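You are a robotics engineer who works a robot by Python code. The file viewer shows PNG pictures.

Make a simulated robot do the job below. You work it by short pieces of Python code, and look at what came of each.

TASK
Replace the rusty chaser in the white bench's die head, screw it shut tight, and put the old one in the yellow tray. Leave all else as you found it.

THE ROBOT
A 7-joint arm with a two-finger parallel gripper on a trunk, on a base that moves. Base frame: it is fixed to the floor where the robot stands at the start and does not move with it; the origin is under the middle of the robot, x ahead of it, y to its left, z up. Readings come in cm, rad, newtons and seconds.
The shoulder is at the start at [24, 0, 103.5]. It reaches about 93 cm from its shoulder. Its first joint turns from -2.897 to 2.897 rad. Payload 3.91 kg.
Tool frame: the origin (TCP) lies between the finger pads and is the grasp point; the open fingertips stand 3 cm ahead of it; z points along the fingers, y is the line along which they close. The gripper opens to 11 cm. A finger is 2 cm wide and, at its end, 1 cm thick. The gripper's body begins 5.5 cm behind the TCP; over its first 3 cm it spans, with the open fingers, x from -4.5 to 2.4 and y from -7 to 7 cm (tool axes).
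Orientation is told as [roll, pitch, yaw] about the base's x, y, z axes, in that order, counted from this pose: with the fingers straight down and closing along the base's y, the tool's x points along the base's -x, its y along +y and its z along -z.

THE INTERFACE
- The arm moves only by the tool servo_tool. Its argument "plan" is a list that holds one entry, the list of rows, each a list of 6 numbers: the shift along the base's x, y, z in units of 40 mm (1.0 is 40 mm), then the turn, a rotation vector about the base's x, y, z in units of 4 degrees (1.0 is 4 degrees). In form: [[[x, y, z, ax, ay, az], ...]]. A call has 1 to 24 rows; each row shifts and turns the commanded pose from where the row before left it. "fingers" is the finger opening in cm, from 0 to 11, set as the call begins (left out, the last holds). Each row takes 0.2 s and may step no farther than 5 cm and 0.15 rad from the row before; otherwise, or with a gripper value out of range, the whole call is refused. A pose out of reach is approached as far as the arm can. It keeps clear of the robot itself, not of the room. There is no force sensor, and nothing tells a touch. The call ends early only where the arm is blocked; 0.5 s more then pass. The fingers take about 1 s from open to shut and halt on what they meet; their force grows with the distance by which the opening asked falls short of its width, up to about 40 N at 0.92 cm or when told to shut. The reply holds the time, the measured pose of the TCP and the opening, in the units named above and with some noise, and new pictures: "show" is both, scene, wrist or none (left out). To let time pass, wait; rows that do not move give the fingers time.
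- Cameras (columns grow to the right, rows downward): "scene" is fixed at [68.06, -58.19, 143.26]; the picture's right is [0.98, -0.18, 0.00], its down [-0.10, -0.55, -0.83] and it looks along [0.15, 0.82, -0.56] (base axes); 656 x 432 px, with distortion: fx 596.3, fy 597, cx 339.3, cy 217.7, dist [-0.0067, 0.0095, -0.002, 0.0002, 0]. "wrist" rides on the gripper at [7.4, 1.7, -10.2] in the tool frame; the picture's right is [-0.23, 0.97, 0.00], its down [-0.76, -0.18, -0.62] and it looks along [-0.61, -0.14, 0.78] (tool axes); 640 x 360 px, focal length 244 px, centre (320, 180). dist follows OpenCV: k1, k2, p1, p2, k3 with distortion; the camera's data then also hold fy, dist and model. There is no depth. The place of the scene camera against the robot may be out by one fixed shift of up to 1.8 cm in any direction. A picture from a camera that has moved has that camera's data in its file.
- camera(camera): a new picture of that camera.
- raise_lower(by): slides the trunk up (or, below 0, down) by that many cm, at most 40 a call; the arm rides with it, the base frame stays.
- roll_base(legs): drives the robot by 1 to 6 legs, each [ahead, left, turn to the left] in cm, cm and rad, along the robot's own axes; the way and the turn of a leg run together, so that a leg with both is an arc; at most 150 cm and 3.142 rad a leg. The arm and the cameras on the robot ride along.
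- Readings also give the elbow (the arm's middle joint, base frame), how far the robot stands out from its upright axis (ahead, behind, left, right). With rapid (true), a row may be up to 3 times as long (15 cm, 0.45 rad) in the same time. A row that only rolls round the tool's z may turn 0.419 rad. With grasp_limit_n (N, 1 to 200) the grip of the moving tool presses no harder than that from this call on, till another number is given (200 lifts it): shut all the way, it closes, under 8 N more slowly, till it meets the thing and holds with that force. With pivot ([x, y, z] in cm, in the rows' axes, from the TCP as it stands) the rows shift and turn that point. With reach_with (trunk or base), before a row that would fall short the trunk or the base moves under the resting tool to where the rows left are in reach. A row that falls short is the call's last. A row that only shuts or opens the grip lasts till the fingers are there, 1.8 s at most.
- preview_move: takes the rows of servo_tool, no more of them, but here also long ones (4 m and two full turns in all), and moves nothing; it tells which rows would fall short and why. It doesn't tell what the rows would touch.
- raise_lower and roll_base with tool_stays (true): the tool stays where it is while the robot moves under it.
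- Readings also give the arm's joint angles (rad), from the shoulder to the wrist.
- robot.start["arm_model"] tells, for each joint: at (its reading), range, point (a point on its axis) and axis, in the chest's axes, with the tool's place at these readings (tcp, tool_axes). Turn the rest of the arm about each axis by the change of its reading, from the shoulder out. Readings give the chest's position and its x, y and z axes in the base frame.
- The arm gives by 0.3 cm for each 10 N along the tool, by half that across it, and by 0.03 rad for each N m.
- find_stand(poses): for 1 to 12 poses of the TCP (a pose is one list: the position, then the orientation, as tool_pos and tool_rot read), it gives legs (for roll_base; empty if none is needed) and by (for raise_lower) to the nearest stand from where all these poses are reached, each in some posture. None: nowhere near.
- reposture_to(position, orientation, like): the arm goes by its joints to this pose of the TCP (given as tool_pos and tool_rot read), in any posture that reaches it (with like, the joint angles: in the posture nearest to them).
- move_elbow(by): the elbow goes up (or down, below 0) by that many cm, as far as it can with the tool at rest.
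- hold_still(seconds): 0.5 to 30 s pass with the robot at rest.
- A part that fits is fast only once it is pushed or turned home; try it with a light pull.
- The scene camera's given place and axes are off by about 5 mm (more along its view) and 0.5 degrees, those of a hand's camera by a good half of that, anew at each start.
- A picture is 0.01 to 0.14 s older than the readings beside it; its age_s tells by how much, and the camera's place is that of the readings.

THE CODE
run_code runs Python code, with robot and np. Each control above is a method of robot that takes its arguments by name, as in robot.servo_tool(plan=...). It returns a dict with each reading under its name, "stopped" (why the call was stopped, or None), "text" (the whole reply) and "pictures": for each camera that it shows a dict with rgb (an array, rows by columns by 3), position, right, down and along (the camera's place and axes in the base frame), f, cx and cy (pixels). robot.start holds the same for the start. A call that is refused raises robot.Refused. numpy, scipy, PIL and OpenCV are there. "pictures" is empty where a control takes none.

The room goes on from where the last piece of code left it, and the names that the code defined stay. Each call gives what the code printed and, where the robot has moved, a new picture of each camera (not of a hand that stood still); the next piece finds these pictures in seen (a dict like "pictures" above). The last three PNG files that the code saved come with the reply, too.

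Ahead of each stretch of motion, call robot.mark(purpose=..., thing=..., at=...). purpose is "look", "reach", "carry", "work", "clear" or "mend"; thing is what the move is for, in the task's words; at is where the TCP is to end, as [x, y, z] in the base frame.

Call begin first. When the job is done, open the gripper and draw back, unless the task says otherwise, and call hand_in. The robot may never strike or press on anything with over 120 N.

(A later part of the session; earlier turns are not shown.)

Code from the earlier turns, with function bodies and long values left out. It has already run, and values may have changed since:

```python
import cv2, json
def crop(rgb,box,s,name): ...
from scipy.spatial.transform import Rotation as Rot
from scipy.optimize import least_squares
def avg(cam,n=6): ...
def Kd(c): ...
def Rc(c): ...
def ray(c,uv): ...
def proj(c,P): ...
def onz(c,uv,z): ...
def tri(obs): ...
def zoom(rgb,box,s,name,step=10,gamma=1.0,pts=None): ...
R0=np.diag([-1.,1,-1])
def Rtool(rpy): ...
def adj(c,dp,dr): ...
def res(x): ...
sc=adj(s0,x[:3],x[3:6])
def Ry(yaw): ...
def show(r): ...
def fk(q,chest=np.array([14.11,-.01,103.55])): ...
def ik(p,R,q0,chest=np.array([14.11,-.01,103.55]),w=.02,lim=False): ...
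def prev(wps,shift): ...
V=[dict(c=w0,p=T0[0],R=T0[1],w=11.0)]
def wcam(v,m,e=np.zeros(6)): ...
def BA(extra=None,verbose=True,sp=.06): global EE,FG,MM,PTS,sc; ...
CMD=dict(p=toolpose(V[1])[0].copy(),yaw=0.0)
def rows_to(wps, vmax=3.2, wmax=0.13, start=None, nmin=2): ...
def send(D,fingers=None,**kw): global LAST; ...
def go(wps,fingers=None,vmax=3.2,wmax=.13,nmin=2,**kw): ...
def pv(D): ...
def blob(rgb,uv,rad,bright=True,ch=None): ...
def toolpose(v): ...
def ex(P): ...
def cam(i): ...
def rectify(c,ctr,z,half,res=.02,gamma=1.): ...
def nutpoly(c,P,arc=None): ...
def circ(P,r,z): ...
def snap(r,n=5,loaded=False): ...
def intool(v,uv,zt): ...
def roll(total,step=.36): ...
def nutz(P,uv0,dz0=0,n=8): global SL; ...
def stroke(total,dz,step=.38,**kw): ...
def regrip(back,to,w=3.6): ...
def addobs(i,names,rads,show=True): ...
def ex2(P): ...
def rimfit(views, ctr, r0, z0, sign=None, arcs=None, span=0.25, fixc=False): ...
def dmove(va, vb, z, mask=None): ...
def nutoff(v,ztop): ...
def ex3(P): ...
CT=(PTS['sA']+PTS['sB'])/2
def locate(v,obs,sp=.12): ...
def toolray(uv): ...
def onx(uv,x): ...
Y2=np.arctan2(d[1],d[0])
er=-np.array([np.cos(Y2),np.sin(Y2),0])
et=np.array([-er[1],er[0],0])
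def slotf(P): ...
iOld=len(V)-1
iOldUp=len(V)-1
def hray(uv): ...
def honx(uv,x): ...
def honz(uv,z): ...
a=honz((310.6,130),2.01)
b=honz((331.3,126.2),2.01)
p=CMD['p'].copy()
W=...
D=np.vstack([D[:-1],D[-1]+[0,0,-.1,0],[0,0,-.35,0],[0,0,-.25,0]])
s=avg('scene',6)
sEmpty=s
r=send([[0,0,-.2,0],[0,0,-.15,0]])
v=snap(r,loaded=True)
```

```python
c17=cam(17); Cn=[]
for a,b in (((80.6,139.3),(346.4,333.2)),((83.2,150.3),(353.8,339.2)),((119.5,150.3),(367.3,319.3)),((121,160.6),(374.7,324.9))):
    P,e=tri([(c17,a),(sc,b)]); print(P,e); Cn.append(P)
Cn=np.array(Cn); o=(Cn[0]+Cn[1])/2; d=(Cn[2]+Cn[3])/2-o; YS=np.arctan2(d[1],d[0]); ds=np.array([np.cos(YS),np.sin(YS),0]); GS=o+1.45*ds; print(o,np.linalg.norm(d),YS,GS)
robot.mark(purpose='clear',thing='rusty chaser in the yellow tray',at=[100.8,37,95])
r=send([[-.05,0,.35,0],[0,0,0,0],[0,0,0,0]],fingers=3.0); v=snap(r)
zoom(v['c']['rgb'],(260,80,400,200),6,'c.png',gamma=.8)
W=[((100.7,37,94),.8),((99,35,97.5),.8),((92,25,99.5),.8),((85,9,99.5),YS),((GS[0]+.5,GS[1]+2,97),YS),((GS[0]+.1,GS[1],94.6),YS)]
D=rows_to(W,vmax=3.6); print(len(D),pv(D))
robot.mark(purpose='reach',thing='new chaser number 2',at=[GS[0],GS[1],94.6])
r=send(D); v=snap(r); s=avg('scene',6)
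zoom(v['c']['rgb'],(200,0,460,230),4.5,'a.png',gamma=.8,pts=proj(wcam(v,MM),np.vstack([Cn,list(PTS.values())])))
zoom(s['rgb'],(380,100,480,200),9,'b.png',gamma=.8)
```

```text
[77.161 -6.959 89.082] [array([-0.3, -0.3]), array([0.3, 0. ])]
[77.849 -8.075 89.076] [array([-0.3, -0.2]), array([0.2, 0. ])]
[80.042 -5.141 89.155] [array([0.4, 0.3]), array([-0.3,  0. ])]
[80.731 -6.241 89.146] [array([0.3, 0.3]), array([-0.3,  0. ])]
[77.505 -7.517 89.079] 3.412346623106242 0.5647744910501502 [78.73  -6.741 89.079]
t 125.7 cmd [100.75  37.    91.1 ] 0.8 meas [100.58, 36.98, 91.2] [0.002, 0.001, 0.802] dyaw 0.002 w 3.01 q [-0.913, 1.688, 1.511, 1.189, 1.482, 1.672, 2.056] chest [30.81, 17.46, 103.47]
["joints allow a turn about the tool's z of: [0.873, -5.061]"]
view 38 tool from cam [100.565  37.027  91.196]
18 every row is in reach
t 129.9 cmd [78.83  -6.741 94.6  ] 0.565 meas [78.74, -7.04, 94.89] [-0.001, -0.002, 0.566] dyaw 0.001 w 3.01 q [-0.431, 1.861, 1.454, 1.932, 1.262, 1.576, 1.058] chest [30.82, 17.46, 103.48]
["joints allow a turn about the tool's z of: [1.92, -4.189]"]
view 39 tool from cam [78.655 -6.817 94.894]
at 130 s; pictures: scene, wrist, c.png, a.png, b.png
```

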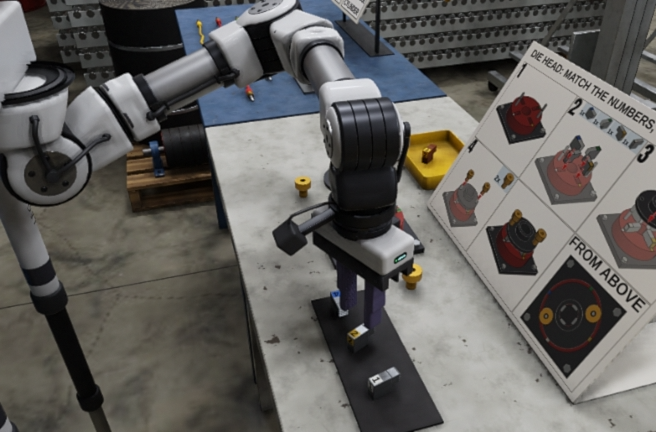

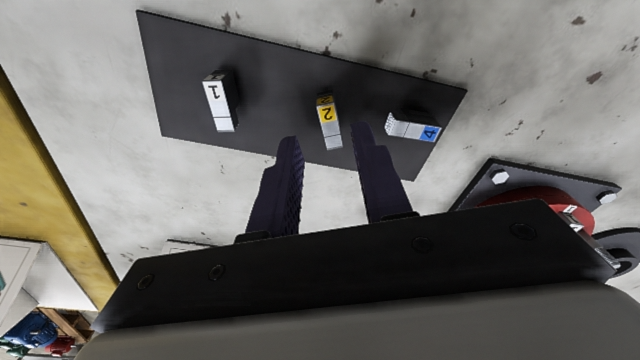

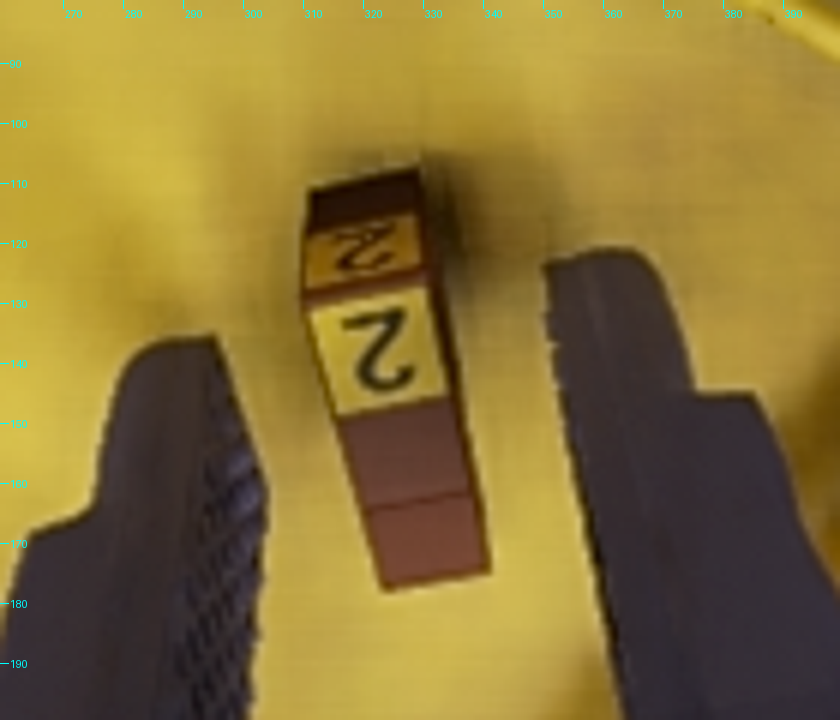

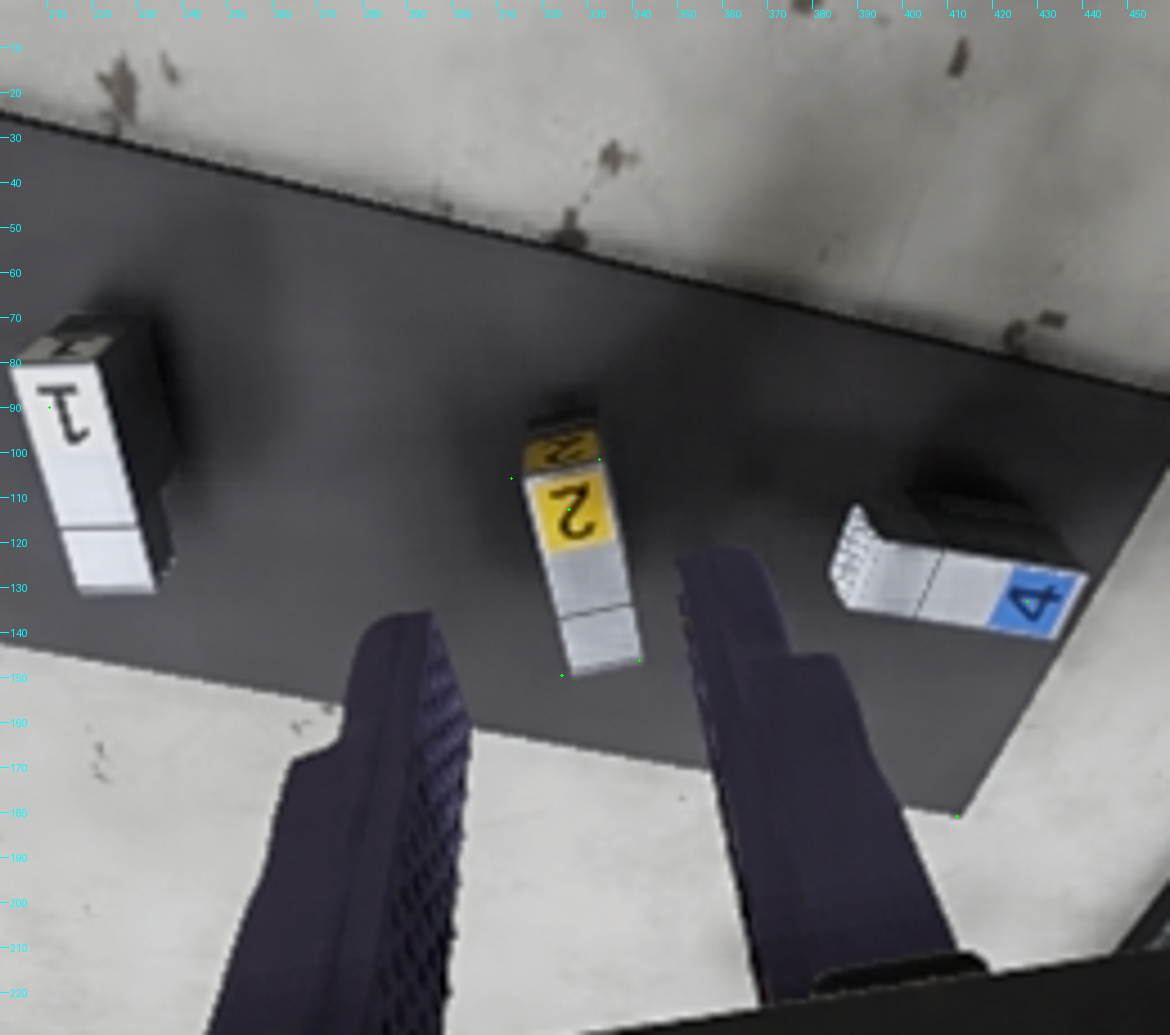

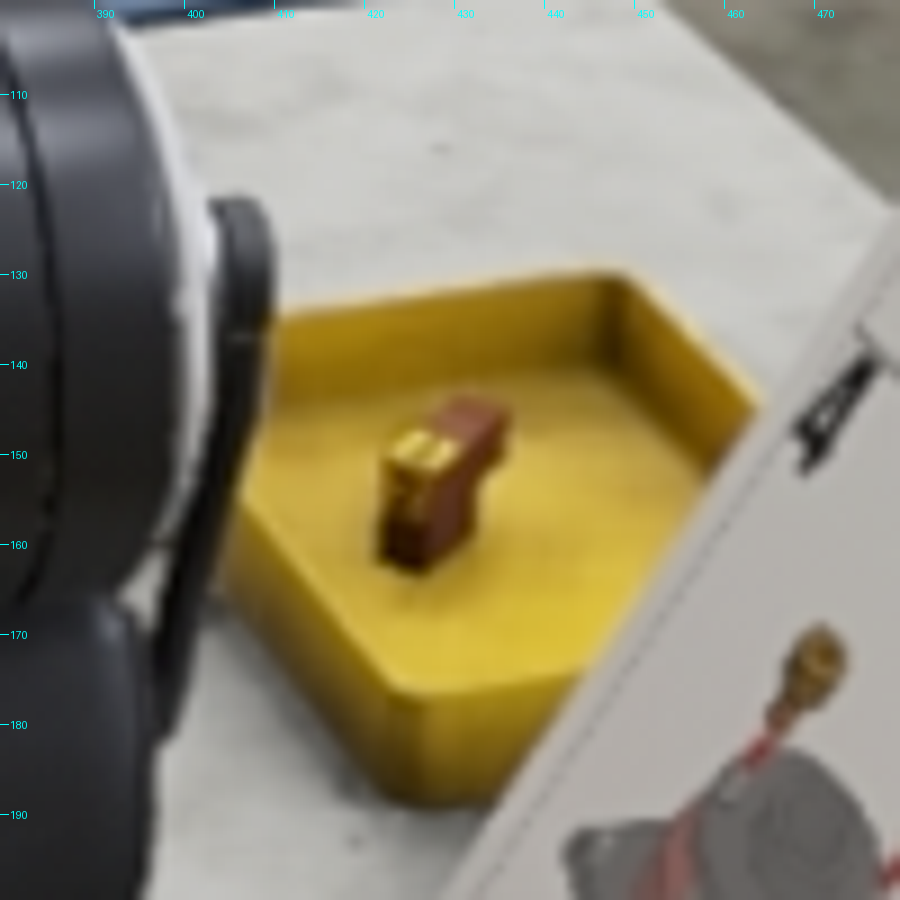

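```python
V[-1]['loaded']=True
c=wcam(v,MM); p,R=toolpose(v)
Q=np.array([onz(c,uv,89.13) for uv in ((315.8,105.7),(334,102.3),(326.3,149.3),(342.3,146.2))]); o=(Q[0]+Q[1])/2; d=(Q[2]+Q[3])/2-o
YS=np.arctan2(d[1],d[0]); ds=d/np.linalg.norm(d); GS=o+1.51*ds; GS[2]=89.13+2.01
print(Q,np.linalg.norm(d),YS,GS,'hand',p)
T=CMD['p']+GS-p; T[2]+=.08; print(T)
robot.mark(purpose='reach',thing='new chaser number 2',at=GS.tolist())
r=go([(T,YS)],vmax=1.4,fingers=2.3); v=snap(r,loaded=True)
zoom(v['c']['rgb'],(260,80,400,200),7,'a.png',gamma=.8,pts=[(310.6,130),(331.3,126.2),(323.3,177.8),(341.3,174.8)])
```

```text
[[77.764 -7.938 89.13 ]
 [77.152 -6.885 89.13 ]
 [80.685 -6.12  89.13 ]
 [80.041 -5.094 89.13 ]] 3.419410781364551 0.5558354982126441 [78.741 -6.615 91.14 ] hand [78.697 -6.929 94.892]
[78.873 -6.427 90.928]
t 131.2 cmd [78.873 -6.427 90.928] 0.556 meas [78.77, -6.47, 90.86] [-0.001, -0.002, 0.554] dyaw -0.002 w 2.34 q [-0.442, 1.815, 1.518, 1.972, 1.33, 1.525, 1.056] chest [30.82, 17.46, 103.48]
["joints allow a turn about the tool's z of: [1.92, -4.189]"]
view 40 tool from cam [78.734 -6.448 90.971]
at 131 s; pictures: scene, wrist, a.png
```

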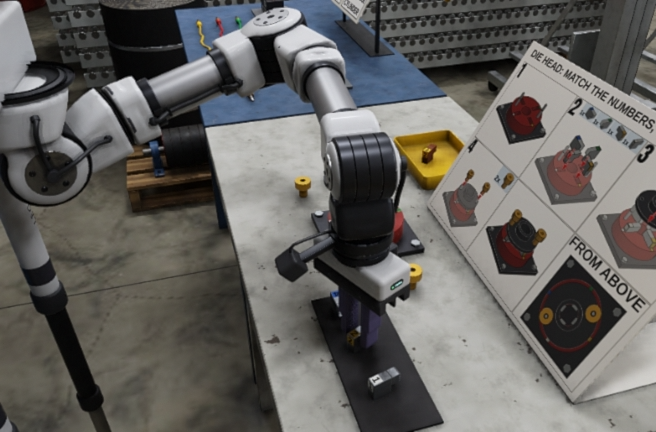

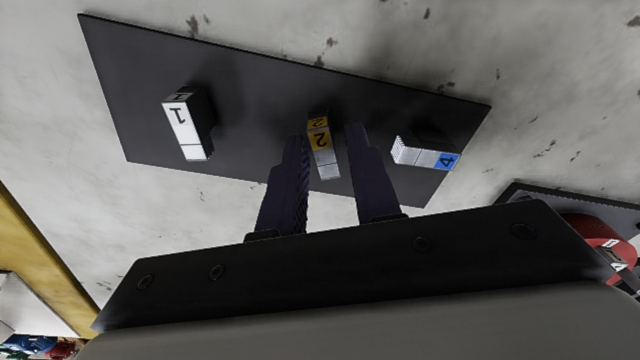

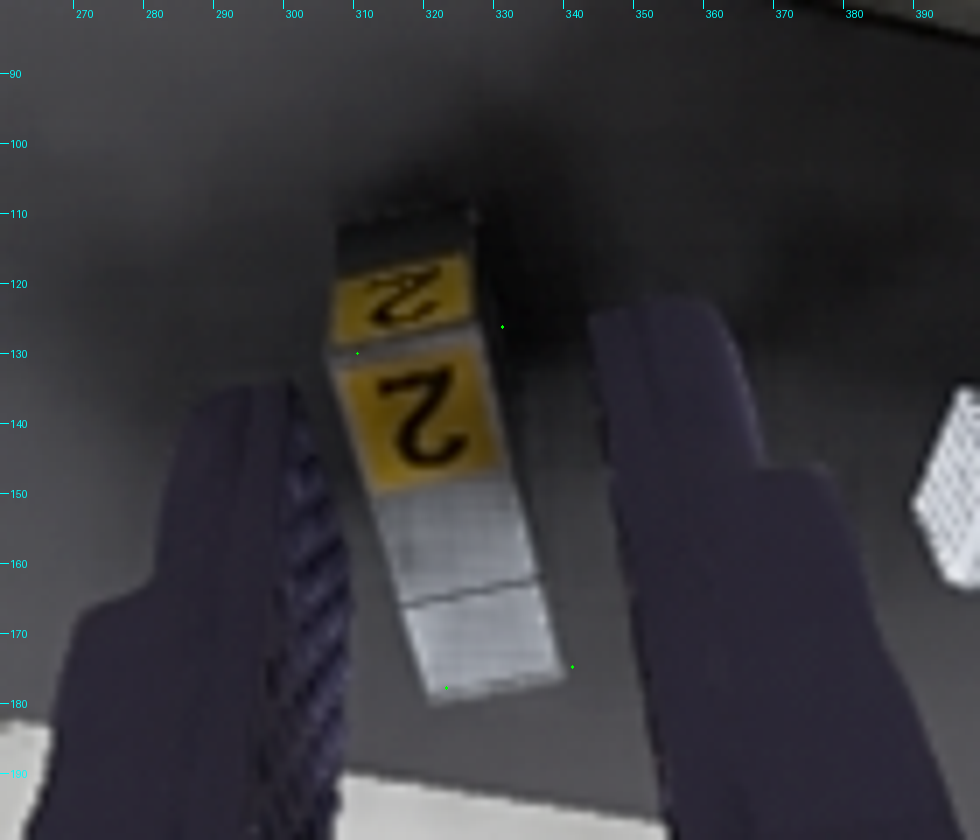

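```python
Q=np.array([honz(uv,1.8) for uv in ((306.2,130.7),(328.3,126.8),(321,180),(340.6,176.6))]); print(Q)
ty=np.array([-np.sin(YS),np.cos(YS),0]); dy=Q[:,1].mean()
robot.mark(purpose='work',thing='new chaser number 2',at=(CMD['p']+dy*ty+[0,0,.18]).tolist())
r=send([[*(dy*ty+[0,0,.18]),0],[0,0,0,0],[0,0,0,0],[0,0,0,0]],fingers=0,grasp_limit_n=200); v=snap(r,loaded=True); iNew=len(V)-1
zoom(v['c']['rgb'],(280,90,370,190),9,'a.png',gamma=.7,pts=[(310.6,130),(331.3,126.2),(323.3,177.8),(341.3,174.8)])
zoom(V[iOldUp]['c']['rgb'],(280,90,370,190),9,'b.png',gamma=.7,pts=[(310.6,130),(331.3,126.2),(323.3,177.8),(341.3,174.8)])
```

```text
[[ 1.645 -0.739  1.8  ]
 [ 1.6    0.447  1.8  ]
 [-1.784 -0.724  1.8  ]
 [-1.796  0.495  1.8  ]]
t 132.1 cmd [78.942 -6.538 91.108] 0.556 meas [78.85, -6.6, 91.12] [-0.001, -0.002, 0.554] dyaw -0.002 w 1.12 q [-0.44, 1.817, 1.515, 1.967, 1.325, 1.529, 1.058] chest [30.82, 17.45, 103.48]
["joints allow a turn about the tool's z of: [1.92, -4.189]"]
view 41 tool from cam [78.821 -6.582 91.104]
at 132 s; pictures: scene, wrist, a.png, b.png
```

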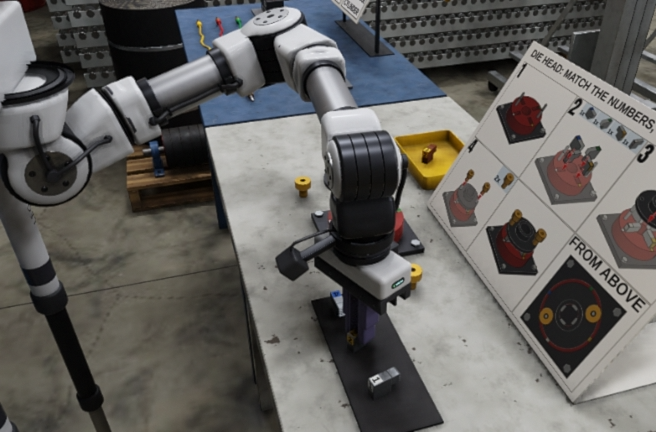

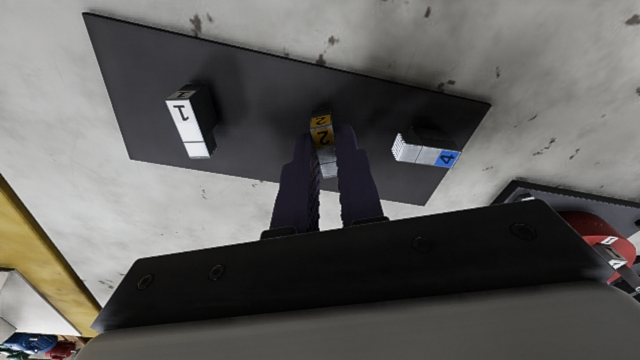

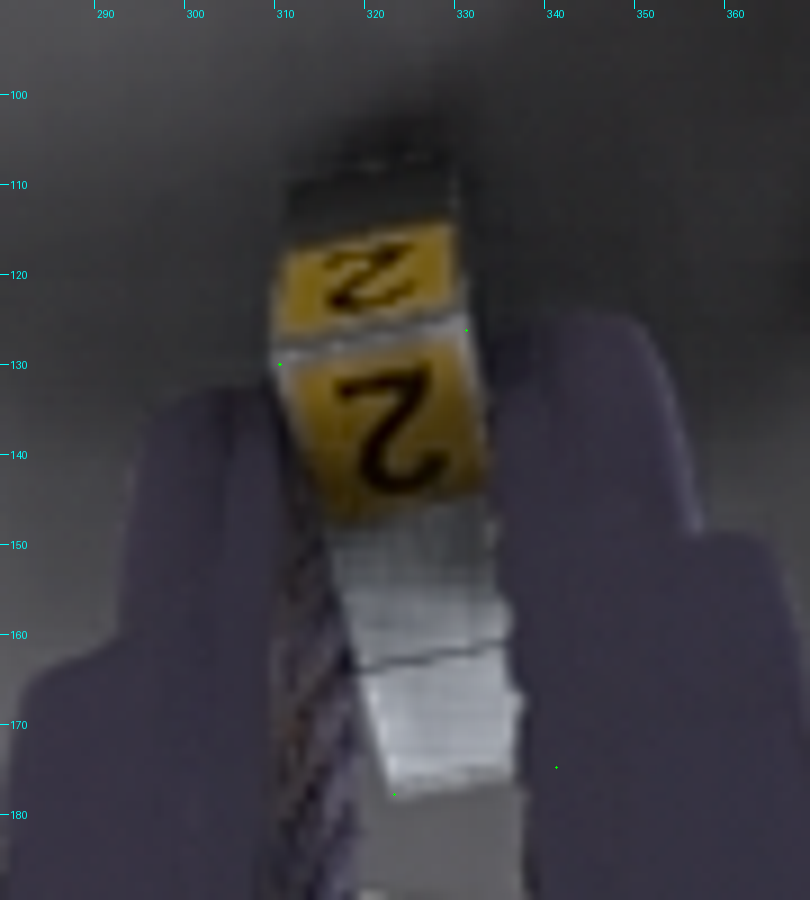

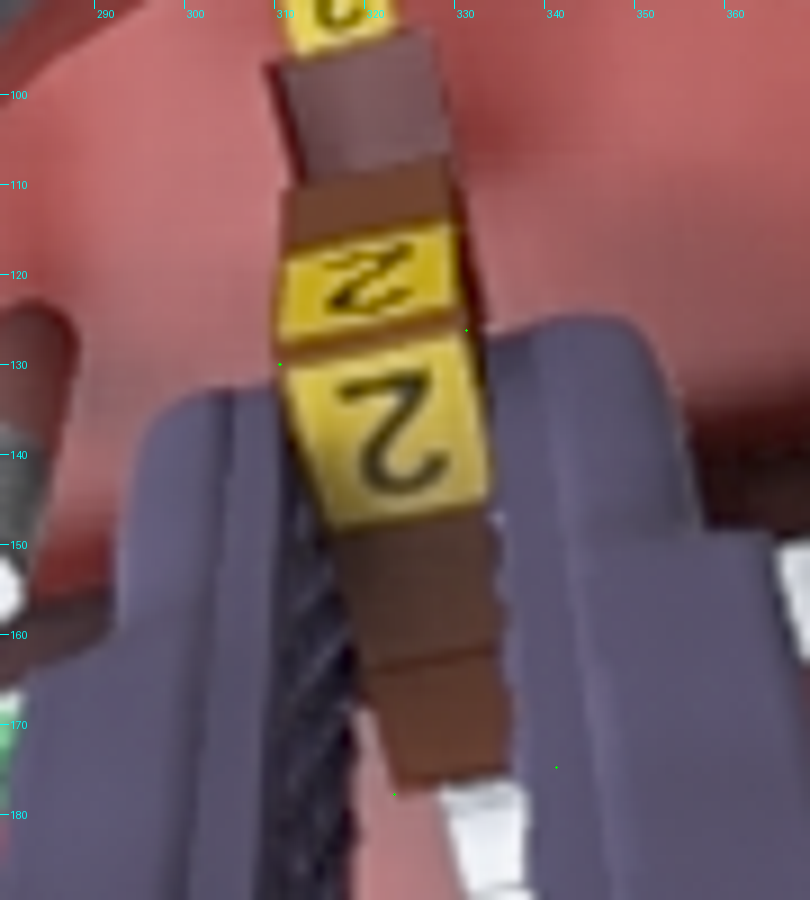

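```python
vv=V[iOldUp]; locate(vv,dict(b1=(396.6,51.7),b2=(240.4,89.6),b0=(400.3,179.4),sB=(276.7,154.6)))
c=wcam(vv,MM,vv['e'])
for z in (89.7,89.85):
    print(z,[slotf(onz(c,uv,z)) for uv in ((308.8,96.7),(327.5,93))],[slotf(onz(sc,uv,z)) for uv in ((366.7,224.8),(374.8,223.7))])
p=CMD['p'].copy(); TS=np.array([84.86,13.07,95.1])
W=[((p[0],p[1],93),YS+.02),((p[0]+.8,p[1]+2.5,96.2),YS+.25),((84,10.5,97.2),Y2-.15),((TS[0],TS[1],96.6),Y2),(TS,Y2)]
D=rows_to(W,vmax=2.6,wmax=.14); print(len(D),pv(D))
robot.mark(purpose='carry',thing='new chaser number 2 into slot 2',at=[84.75,13.15,93.2])
r=send(D); v=snap(r,loaded=True); s=avg('scene',6)
zoom(v['c']['rgb'],(200,0,460,230),4.5,'a.png',gamma=.6,pts=proj(wcam(v,MM),list(PTS.values())))
zoom(s['rgb'],(340,190,410,250),14,'b.png',gamma=.6)
```

```text
hand [84.647 13.203 96.645] rpy [0.005 0.001 1.694] res [-0.1 -0.   0.   0.1  0.   0.2 -0.  -0.2]
89.7 [array([ 4.921,  0.662, 89.7  ]), array([ 4.88 , -0.657, 89.7  ])] [array([ 2.44 , -0.584, 89.7  ]), array([ 2.524,  0.672, 89.7  ])]
89.85 [array([ 4.971,  0.644, 89.85 ]), array([ 4.93 , -0.664, 89.85 ])] [array([ 2.642, -0.656, 89.85 ]), array([ 2.726,  0.595, 89.85 ])]
12 every row is in reach
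t 134.9 cmd [84.86 13.07 95.1 ] 1.691 meas [84.67, 13.04, 95.36] [0.002, -0.005, 1.694] dyaw 0.003 w 1.12 q [-0.923, 1.869, 1.435, 1.963, 1.244, 1.585, 0.386] chest [30.83, 17.46, 103.49]
["joints allow a turn about the tool's z of: [2.618, -3.491]"]
view 42 tool from cam [84.603 13.299 95.48 ]
at 135 s; pictures: scene, wrist, a.png, b.png
```

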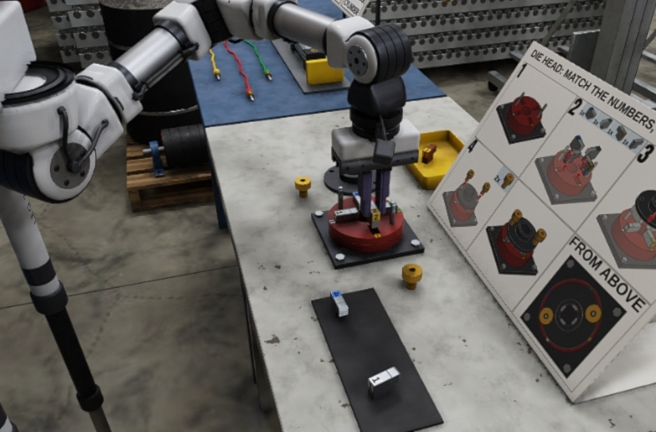

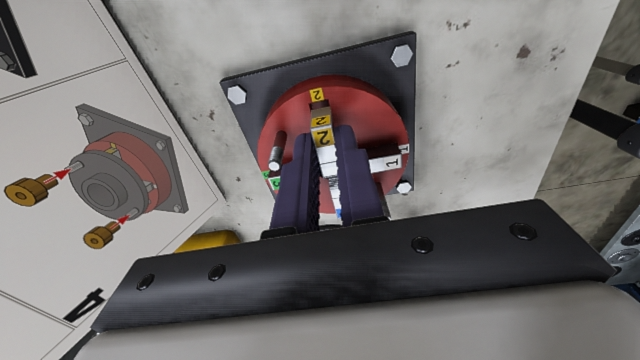

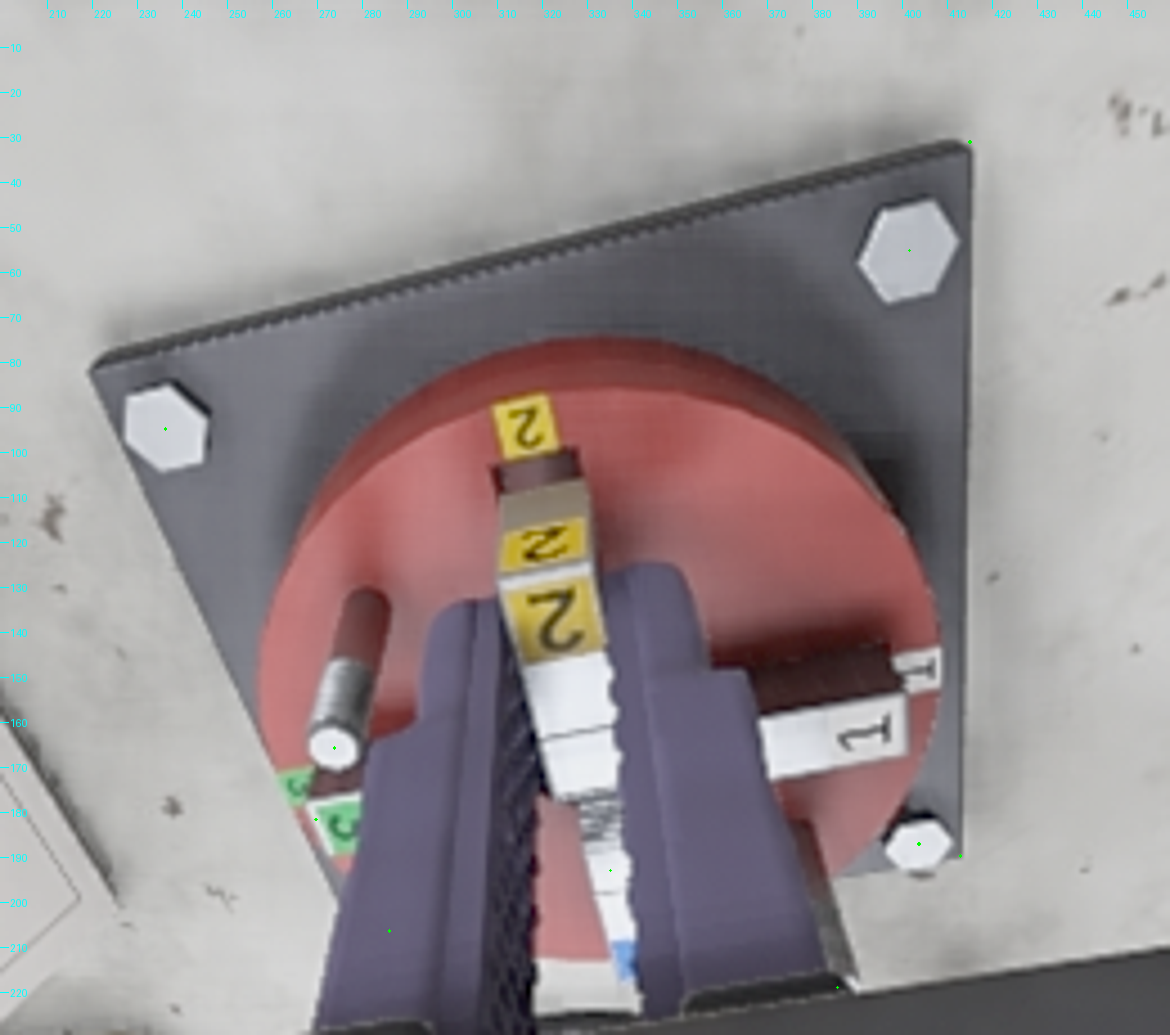

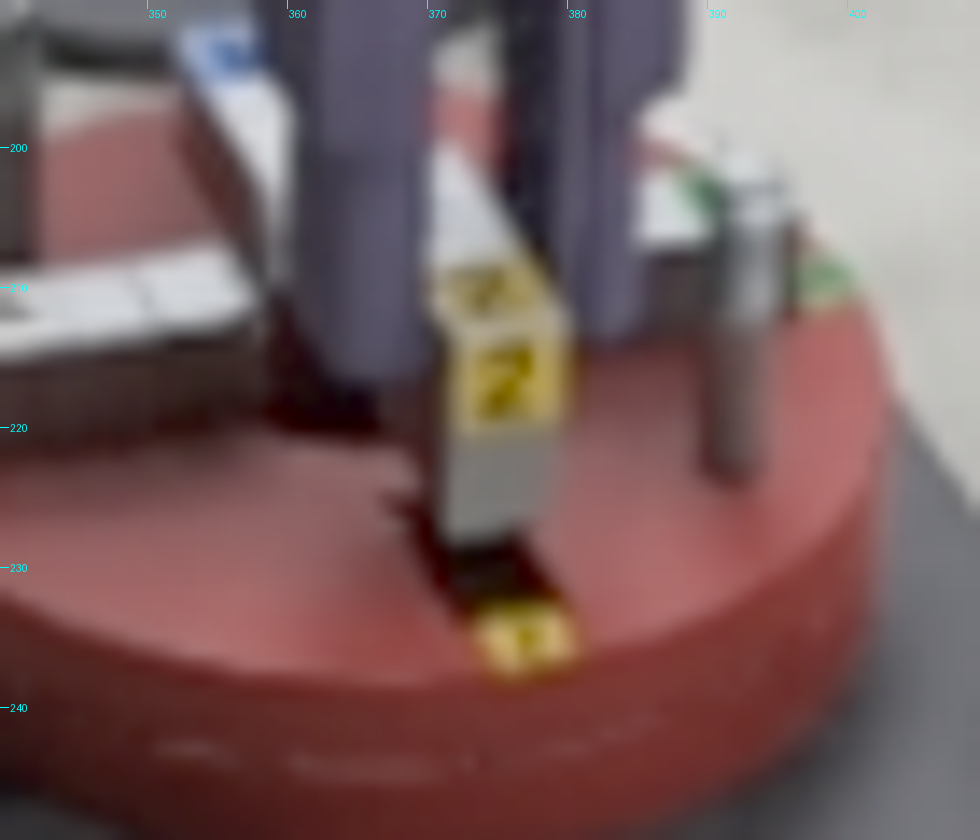

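```python
def patch(c,P,half,res=.025):
    g=rectify(c,P,P[2],half,res).astype(np.float32).mean(2); g=cv2.GaussianBlur(np.sqrt(g),(0,0),1.5); return g
def relpose(v,ref,marks,quiet=False):
    cr=wcam(ref,MM,ref['e']); e=v.get('e',np.zeros(6)).copy()
    for it in range(4):
        c=wcam(v,MM,e); P=[];U=[];cc=[]
        for Q,h in marks:
            Q=np.array(Q,float); a=patch(cr,Q,h); b=patch(c,Q,h+.4); m=cv2.matchTemplate(b,a,cv2.TM_CCOEFF_NORMED); j,i=np.unravel_index(m.argmax(),m.shape)
            if not(0<i<m.shape[1]-1 and 0<j<m.shape[0]-1): continue
            di=.5*(m[j,i-1]-m[j,i+1])/(m[j,i-1]-2*m[j,i]+m[j,i+1]); dj=.5*(m[j-1,i]-m[j+1,i])/(m[j-1,i]-2*m[j,i]+m[j+1,i])
            d=np.array([i+di-(m.shape[1]-1)/2,-(j+dj-(m.shape[0]-1)/2),0])*.025
            if m.max()>.7: P.append(Q);U.append(proj(c,Q+d)[0]);cc.append(m.max())
        P=np.array(P);U=np.array(U)
        o=least_squares(lambda x:np.r_[((proj(wcam(v,MM,x),P)-U)/.15).ravel(),x[:3]/.2,x[3:]/.0015],e,loss='soft_l1'); e=o.x
    v['e']=e; p,R=toolpose(v); v['pose']=(p+e[:3],Rot.from_rotvec(e[3:]).as_matrix()@R)
    if not quiet: print('hand',v['pose'][0],'rpy',Rot.from_matrix(v['pose'][1]@R0.T).as_euler('xyz'),'n',len(P),'cc',np.round(cc,2),'rms px %.2f'%(np.sqrt(np.mean(o.fun[:2*len(P)]**2))*.15))
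    return v['pose']
def S(r_,t_,z): P=CT+r_*er+t_*et; P[2]=z; return P
MK2=[(PTS['b1'],.85),(PTS['b2'],.85),(PTS['b0'],.75),(S(5.4,0,89.72),.5),(S(0,-4.2,91.22),.55),(PTS['sB'],.4),(PTS['c1'],1.2),(PTS['c2'],.8)]
ref=V[iOld]; pr,Rr=ref['pose']
def foot(v):
    p,R=v['pose']; F=np.array([[1.51,0,4.8],[-.85,0,4.8]]); a=p+F@R.T; b=pr+F@Rr.T
    d=np.array([slotf(x)-slotf(y) for x,y in zip(a,b)]); print('foot outer/inner rel. to seated old one (radial,lateral,z)',d[0],d[1]); return d
relpose(V[iOldUp],ref,MK2); foot(V[iOldUp])
relpose(v,ref,MK2); d=foot(v)
# shift of the chaser in the hand, new against old
def shift(a,b,box):
    f=lambda v:cv2.GaussianBlur(cv2.resize(v['c']['rgb'][box[1]:box[3],box[0]:box[2],0].astype(np.float32),None,fx=8,fy=8,interpolation=cv2.INTER_CUBIC),(0,0),2)
    A=f(a);B=f(b); m=cv2.matchTemplate(B,A[16:-16,16:-16],cv2.TM_CCOEFF_NORMED); j,i=np.unravel_index(m.argmax(),m.shape); return (i-16)/8,(j-16)/8,m.max()
print(shift(V[iOldUp],v,(313,128,333,148)),shift(V[iOldUp],v,(312,114,330,128)),shift(V[iOld],V[iOldUp],(313,128,333,148)))
```

```text
hand [84.643 13.179 96.633] rpy [0.005 0.002 1.695] n 7 cc [1.   0.98 0.95 0.94 0.97 0.97 1.  ] rms px 0.12
foot outer/inner rel. to seated old one (radial,lateral,z) [-0.027 -0.088  3.403] [-0.027 -0.088  3.404]
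hand [84.625 13.16  95.41 ] rpy [ 0.001 -0.006  1.695] n 7 cc [1.   0.99 0.94 0.97 0.97 0.98 0.97] rms px 0.10
foot outer/inner rel. to seated old one (radial,lateral,z) [-0.049 -0.086  2.168] [-0.048 -0.087  2.188]
(np.float64(-0.125), np.float64(-0.25), np.float32(0.9750676)) (np.float64(-0.25), np.float64(-0.25), np.float32(0.87681484)) (np.float64(0.0), np.float64(0.0), np.float32(0.9978696))
at 135 s; pictures: none, as the robot has not moved
```

```python
dd=.10*et+.03*er+[0,0,-.6]
r=send([[*(dd*.6),0],[*(dd*.4),0]]); v=snap(r,loaded=True); relpose(v,ref,MK2); d=foot(v)
zoom(v['c']['rgb'],(280,80,370,180),9,'a.png',gamma=.7)
```

```text
t 135.6 cmd [84.963 13.052 94.5  ] 1.691 meas [84.77, 12.9, 94.72] [0.002, -0.005, 1.694] dyaw 0.003 w 1.12 q [-0.92, 1.862, 1.447, 1.967, 1.257, 1.574, 0.384] chest [30.83, 17.45, 103.49]
["joints allow a turn about the tool's z of: [2.618, -3.491]"]
view 43 tool from cam [84.64  13.062 94.768]
hand [84.715 13.063 94.739] rpy [ 0.001 -0.005  1.694] n 7 cc [1.   0.99 0.94 0.99 0.98 0.99 0.98] rms px 0.08
foot outer/inner rel. to seated old one (radial,lateral,z) [ 0.066 -0.013  1.5  ] [ 0.066 -0.011  1.516]
at 136 s; pictures: scene, wrist, a.png
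```

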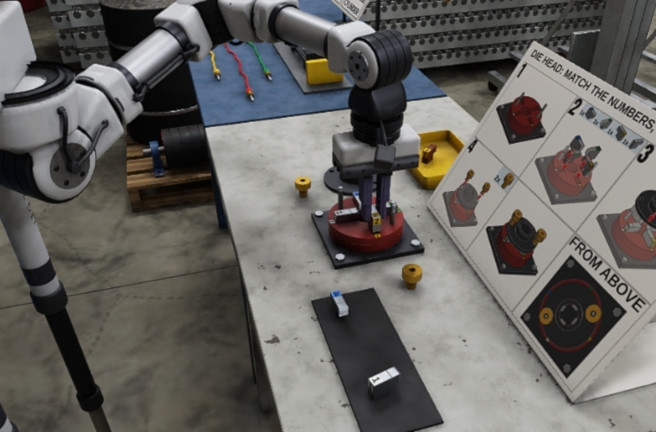

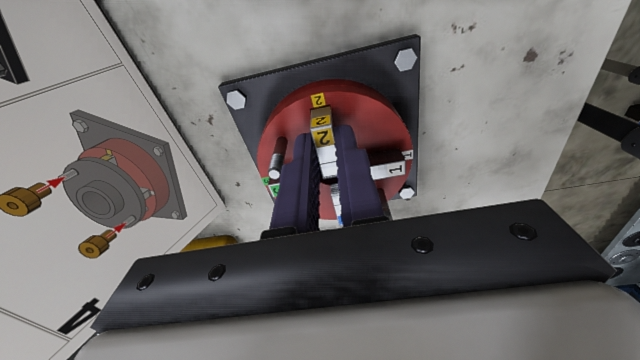

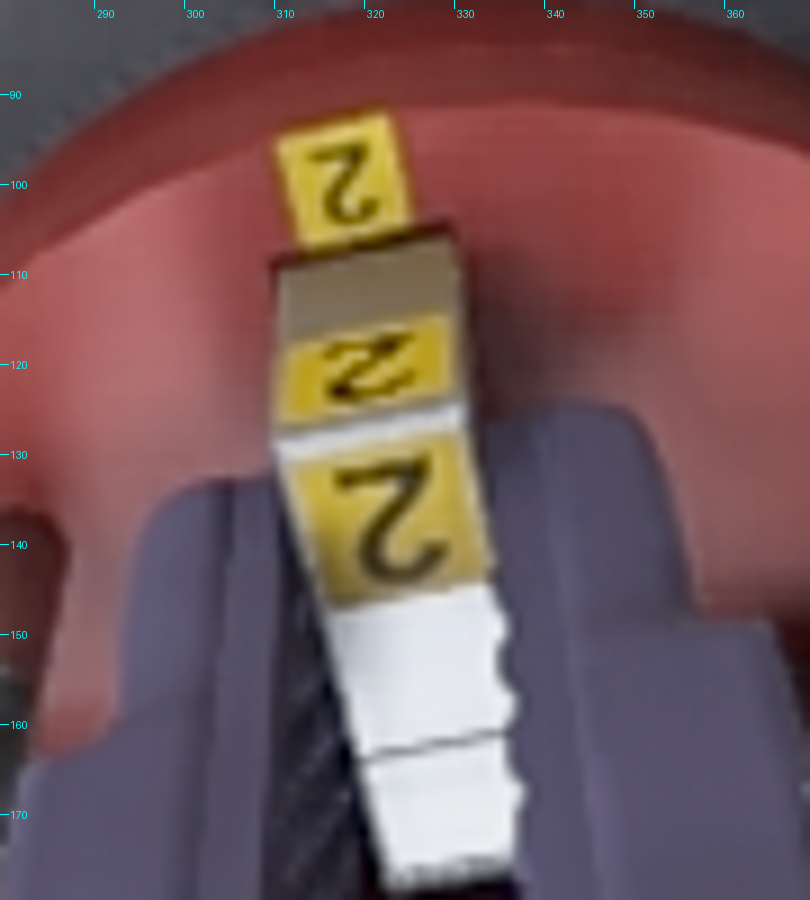

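```python
dd=.02*et-.085*er
r=send([[*(dd+[0,0,-.08]),0],[0,0,-.2,0],[0,0,-.32,0]]); v=snap(r,loaded=True); relpose(v,ref,MK2); d=foot(v)
print(shift(V[42],v,(313,128,333,148)))
zoom(v['c']['rgb'],(280,80,370,180),9,'a.png',gamma=.7)
```

```text
t 136.6 cmd [84.973 13.139 93.9  ] 1.691 meas [84.78, 13.07, 94.23] [0.002, -0.004, 1.694] dyaw 0.003 w 1.12 q [-0.923, 1.854, 1.457, 1.97, 1.269, 1.566, 0.386] chest [30.81, 17.45, 103.5]
["joints allow a turn about the tool's z of: [2.618, -3.491]"]
view 44 tool from cam [84.728 13.311 94.109]
hand [84.78  13.251 94.171] rpy [-0.    -0.004  1.694] n 7 cc [1.   1.   0.96 0.99 0.98 0.99 0.98] rms px 0.08
foot outer/inner rel. to seated old one (radial,lateral,z) [-0.111  0.082  0.932] [-0.111  0.083  0.947]
(np.float64(0.0), np.float64(0.0), np.float32(0.99971956))
at 137 s; pictures: scene, wrist, a.png
```

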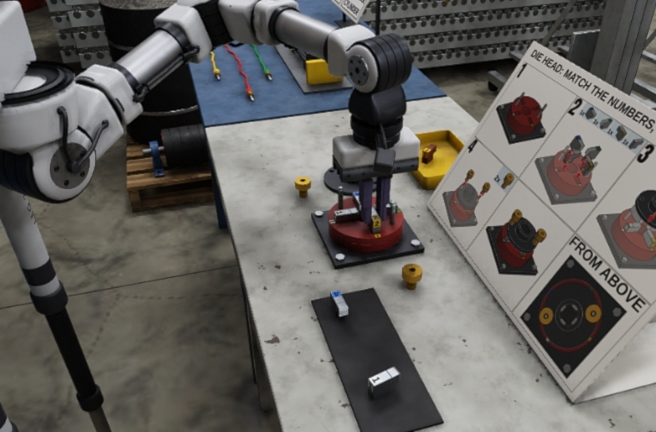

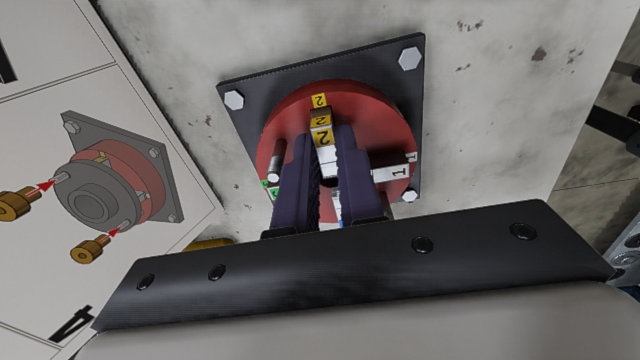

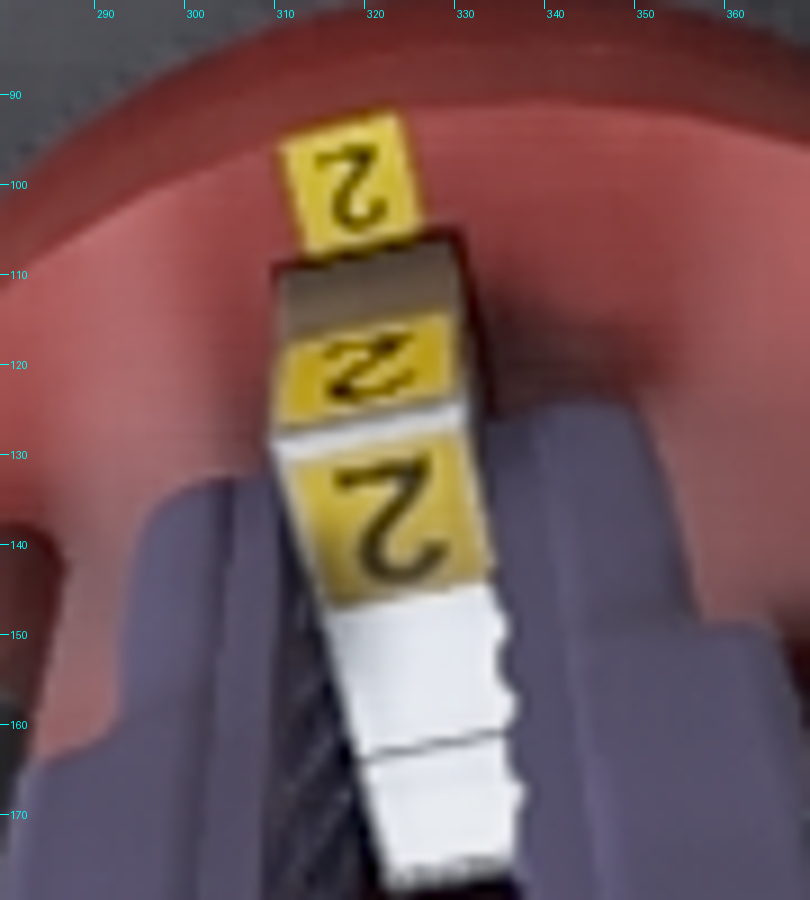

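```python
robot.mark(purpose='work',thing='new chaser number 2 in slot 2',at=[84.75,13.15,93.2])
dd=-.04*et+.045*er
r=send([[*(dd+[0,0,-.15]),0],[0,0,-.3,0],[0,0,-.35,0],[0,0,-.25,0],[0,0,-.15,0]]); v=snap(r,loaded=True); relpose(v,ref,MK2); d=foot(v)
print(shift(V[42],v,(313,128,333,148)))
s=avg('scene',6)
zoom(v['c']['rgb'],(280,80,370,180),9,'a.png',gamma=.7)
zoom(V[iOld]['c']['rgb'],(280,80,370,180),9,'b.png',gamma=.7)
zoom(s['rgb'],(340,190,410,250),14,'c.png',gamma=.6)
```

```text
t 137.8 cmd [84.938 13.089 92.7  ] 1.691 meas [84.68, 13.04, 93.19] [-0.004, -0.003, 1.694] dyaw 0.003 w 1.12 q [-0.922, 1.843, 1.475, 1.984, 1.288, 1.55, 0.375] chest [30.8, 17.46, 103.52]
["joints allow a turn about the tool's z of: [2.618, -3.491]"]
view 45 tool from cam [84.562 13.248 93.176]
hand [84.703 13.162 93.163] rpy [-0.004 -0.003  1.696] n 7 cc [1.   1.   0.98 0.97 0.99 0.99 0.99] rms px 0.04
foot outer/inner rel. to seated old one (radial,lateral,z) [-0.026  0.016 -0.074] [-0.026  0.013 -0.061]
(np.float64(0.0), np.float64(0.0), np.float32(0.9993262))
at 138 s; pictures: scene, wrist, a.png, b.png, c.png
```

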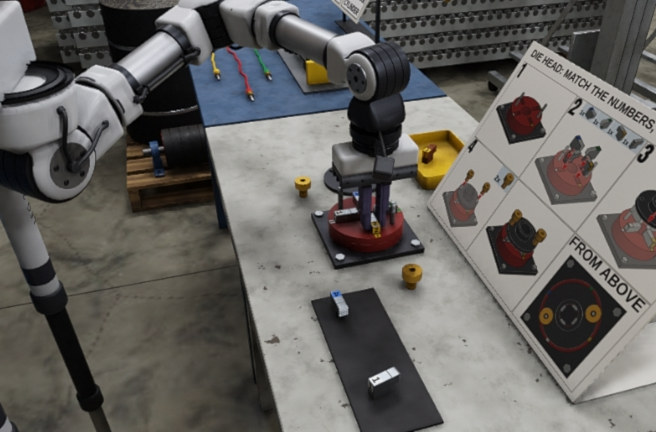

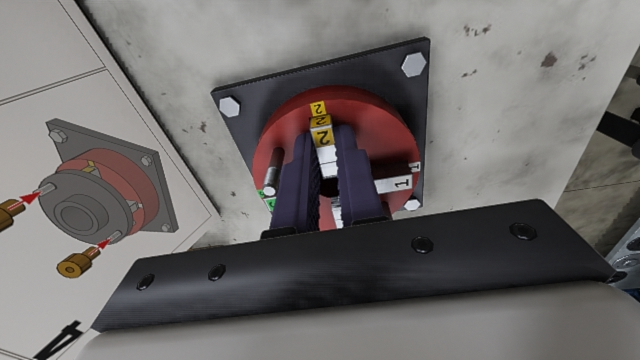

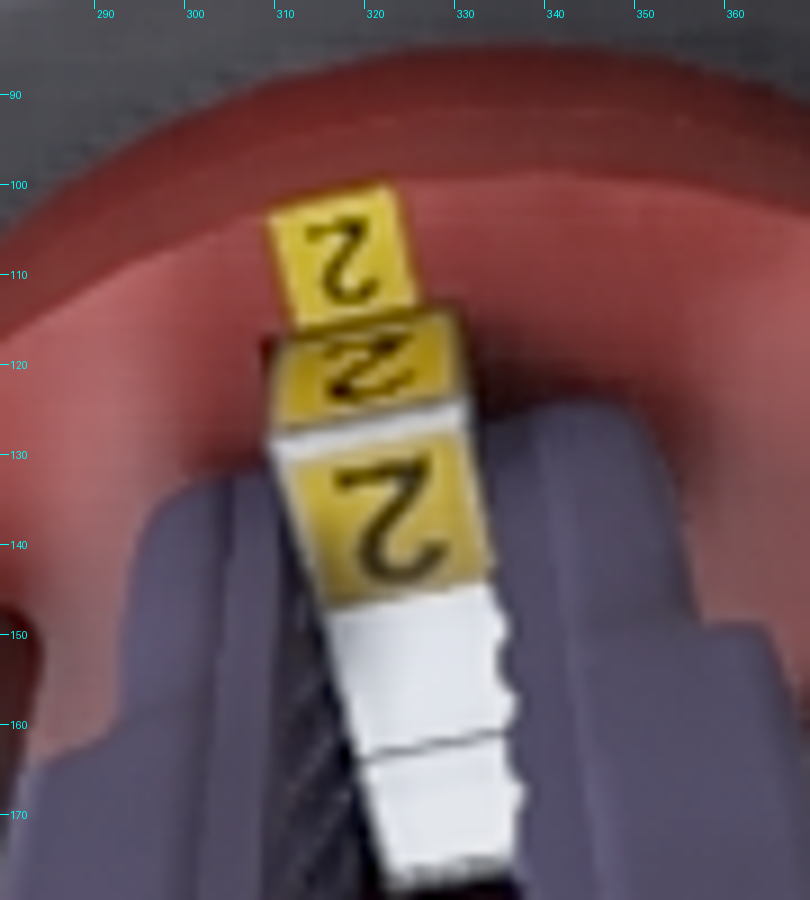

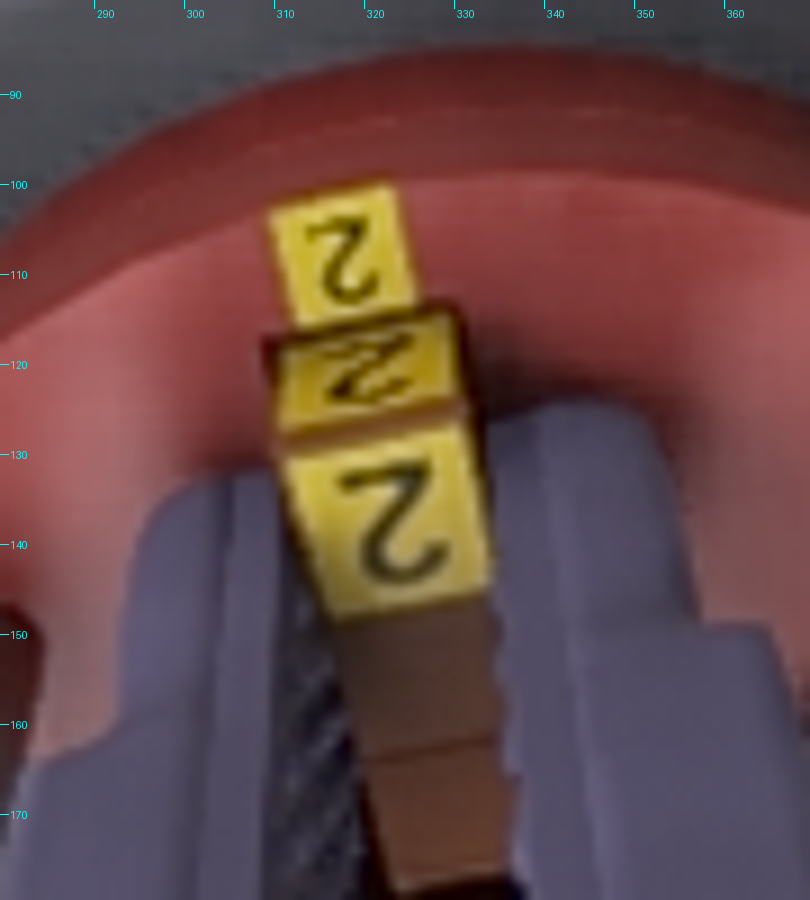

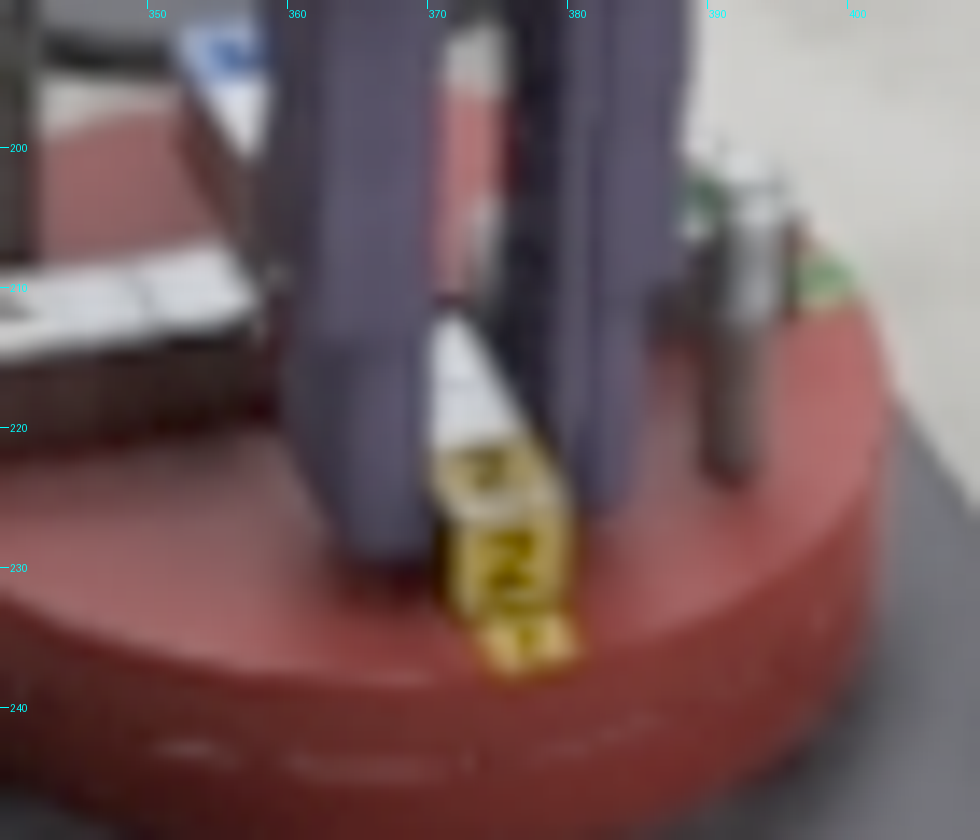

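```python
r=send([[0,0,-.2,0],[0,0,-.1,0]]); v=snap(r,loaded=True); relpose(v,ref,MK2); d=foot(v); print(shift(V[42],v,(313,128,333,148)))
r=send([[0,0,.45,0],[0,0,.35,0],[0,0,.2,0]]); v=snap(r,loaded=True); relpose(v,ref,MK2); d=foot(v); print(shift(V[42],v,(313,128,333,148)))
```

```text
t 138.4 cmd [84.938 13.089 92.4  ] 1.691 meas [84.69, 13.04, 93.18] [-0.004, -0.003, 1.694] dyaw 0.003 w 1.12 q [-0.92, 1.843, 1.477, 1.981, 1.288, 1.55, 0.377] chest [30.72, 17.6, 103.46]
["joints allow a turn about the tool's z of: [2.618, -3.491]"]
view 46 tool from cam [84.567 13.247 93.175]
hand [84.708 13.162 93.161] rpy [-0.003 -0.003  1.696] n 7 cc [1.   1.   0.98 0.97 0.98 0.99 0.99] rms px 0.05
foot outer/inner rel. to seated old one (radial,lateral,z) [-0.026  0.016 -0.076] [-0.026  0.014 -0.063]
(np.float64(0.0), np.float64(0.0), np.float32(0.9992845))
t 139.3 cmd [84.938 13.089 93.4  ] 1.691 meas [84.7, 13.03, 93.35] [-0.002, -0.009, 1.695] dyaw 0.004 w 1.12 q [-0.918, 1.848, 1.471, 1.979, 1.281, 1.557, 0.377] chest [30.78, 17.47, 103.5]
["joints allow a turn about the tool's z of: [2.618, -3.491]"]
view 47 tool from cam [84.637 13.169 93.428]
hand [84.722 13.142 93.398] rpy [-0.001 -0.008  1.696] n 7 cc [1.   1.   0.97 0.99 0.98 1.   0.99] rms px 0.06
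foot outer/inner rel. to seated old one (radial,lateral,z) [-0.027  0.016  0.154] [-0.027  0.013  0.178]
(np.float64(0.0), np.float64(0.0), np.float32(0.9987942))
at 139 s; pictures: scene, wrist
```

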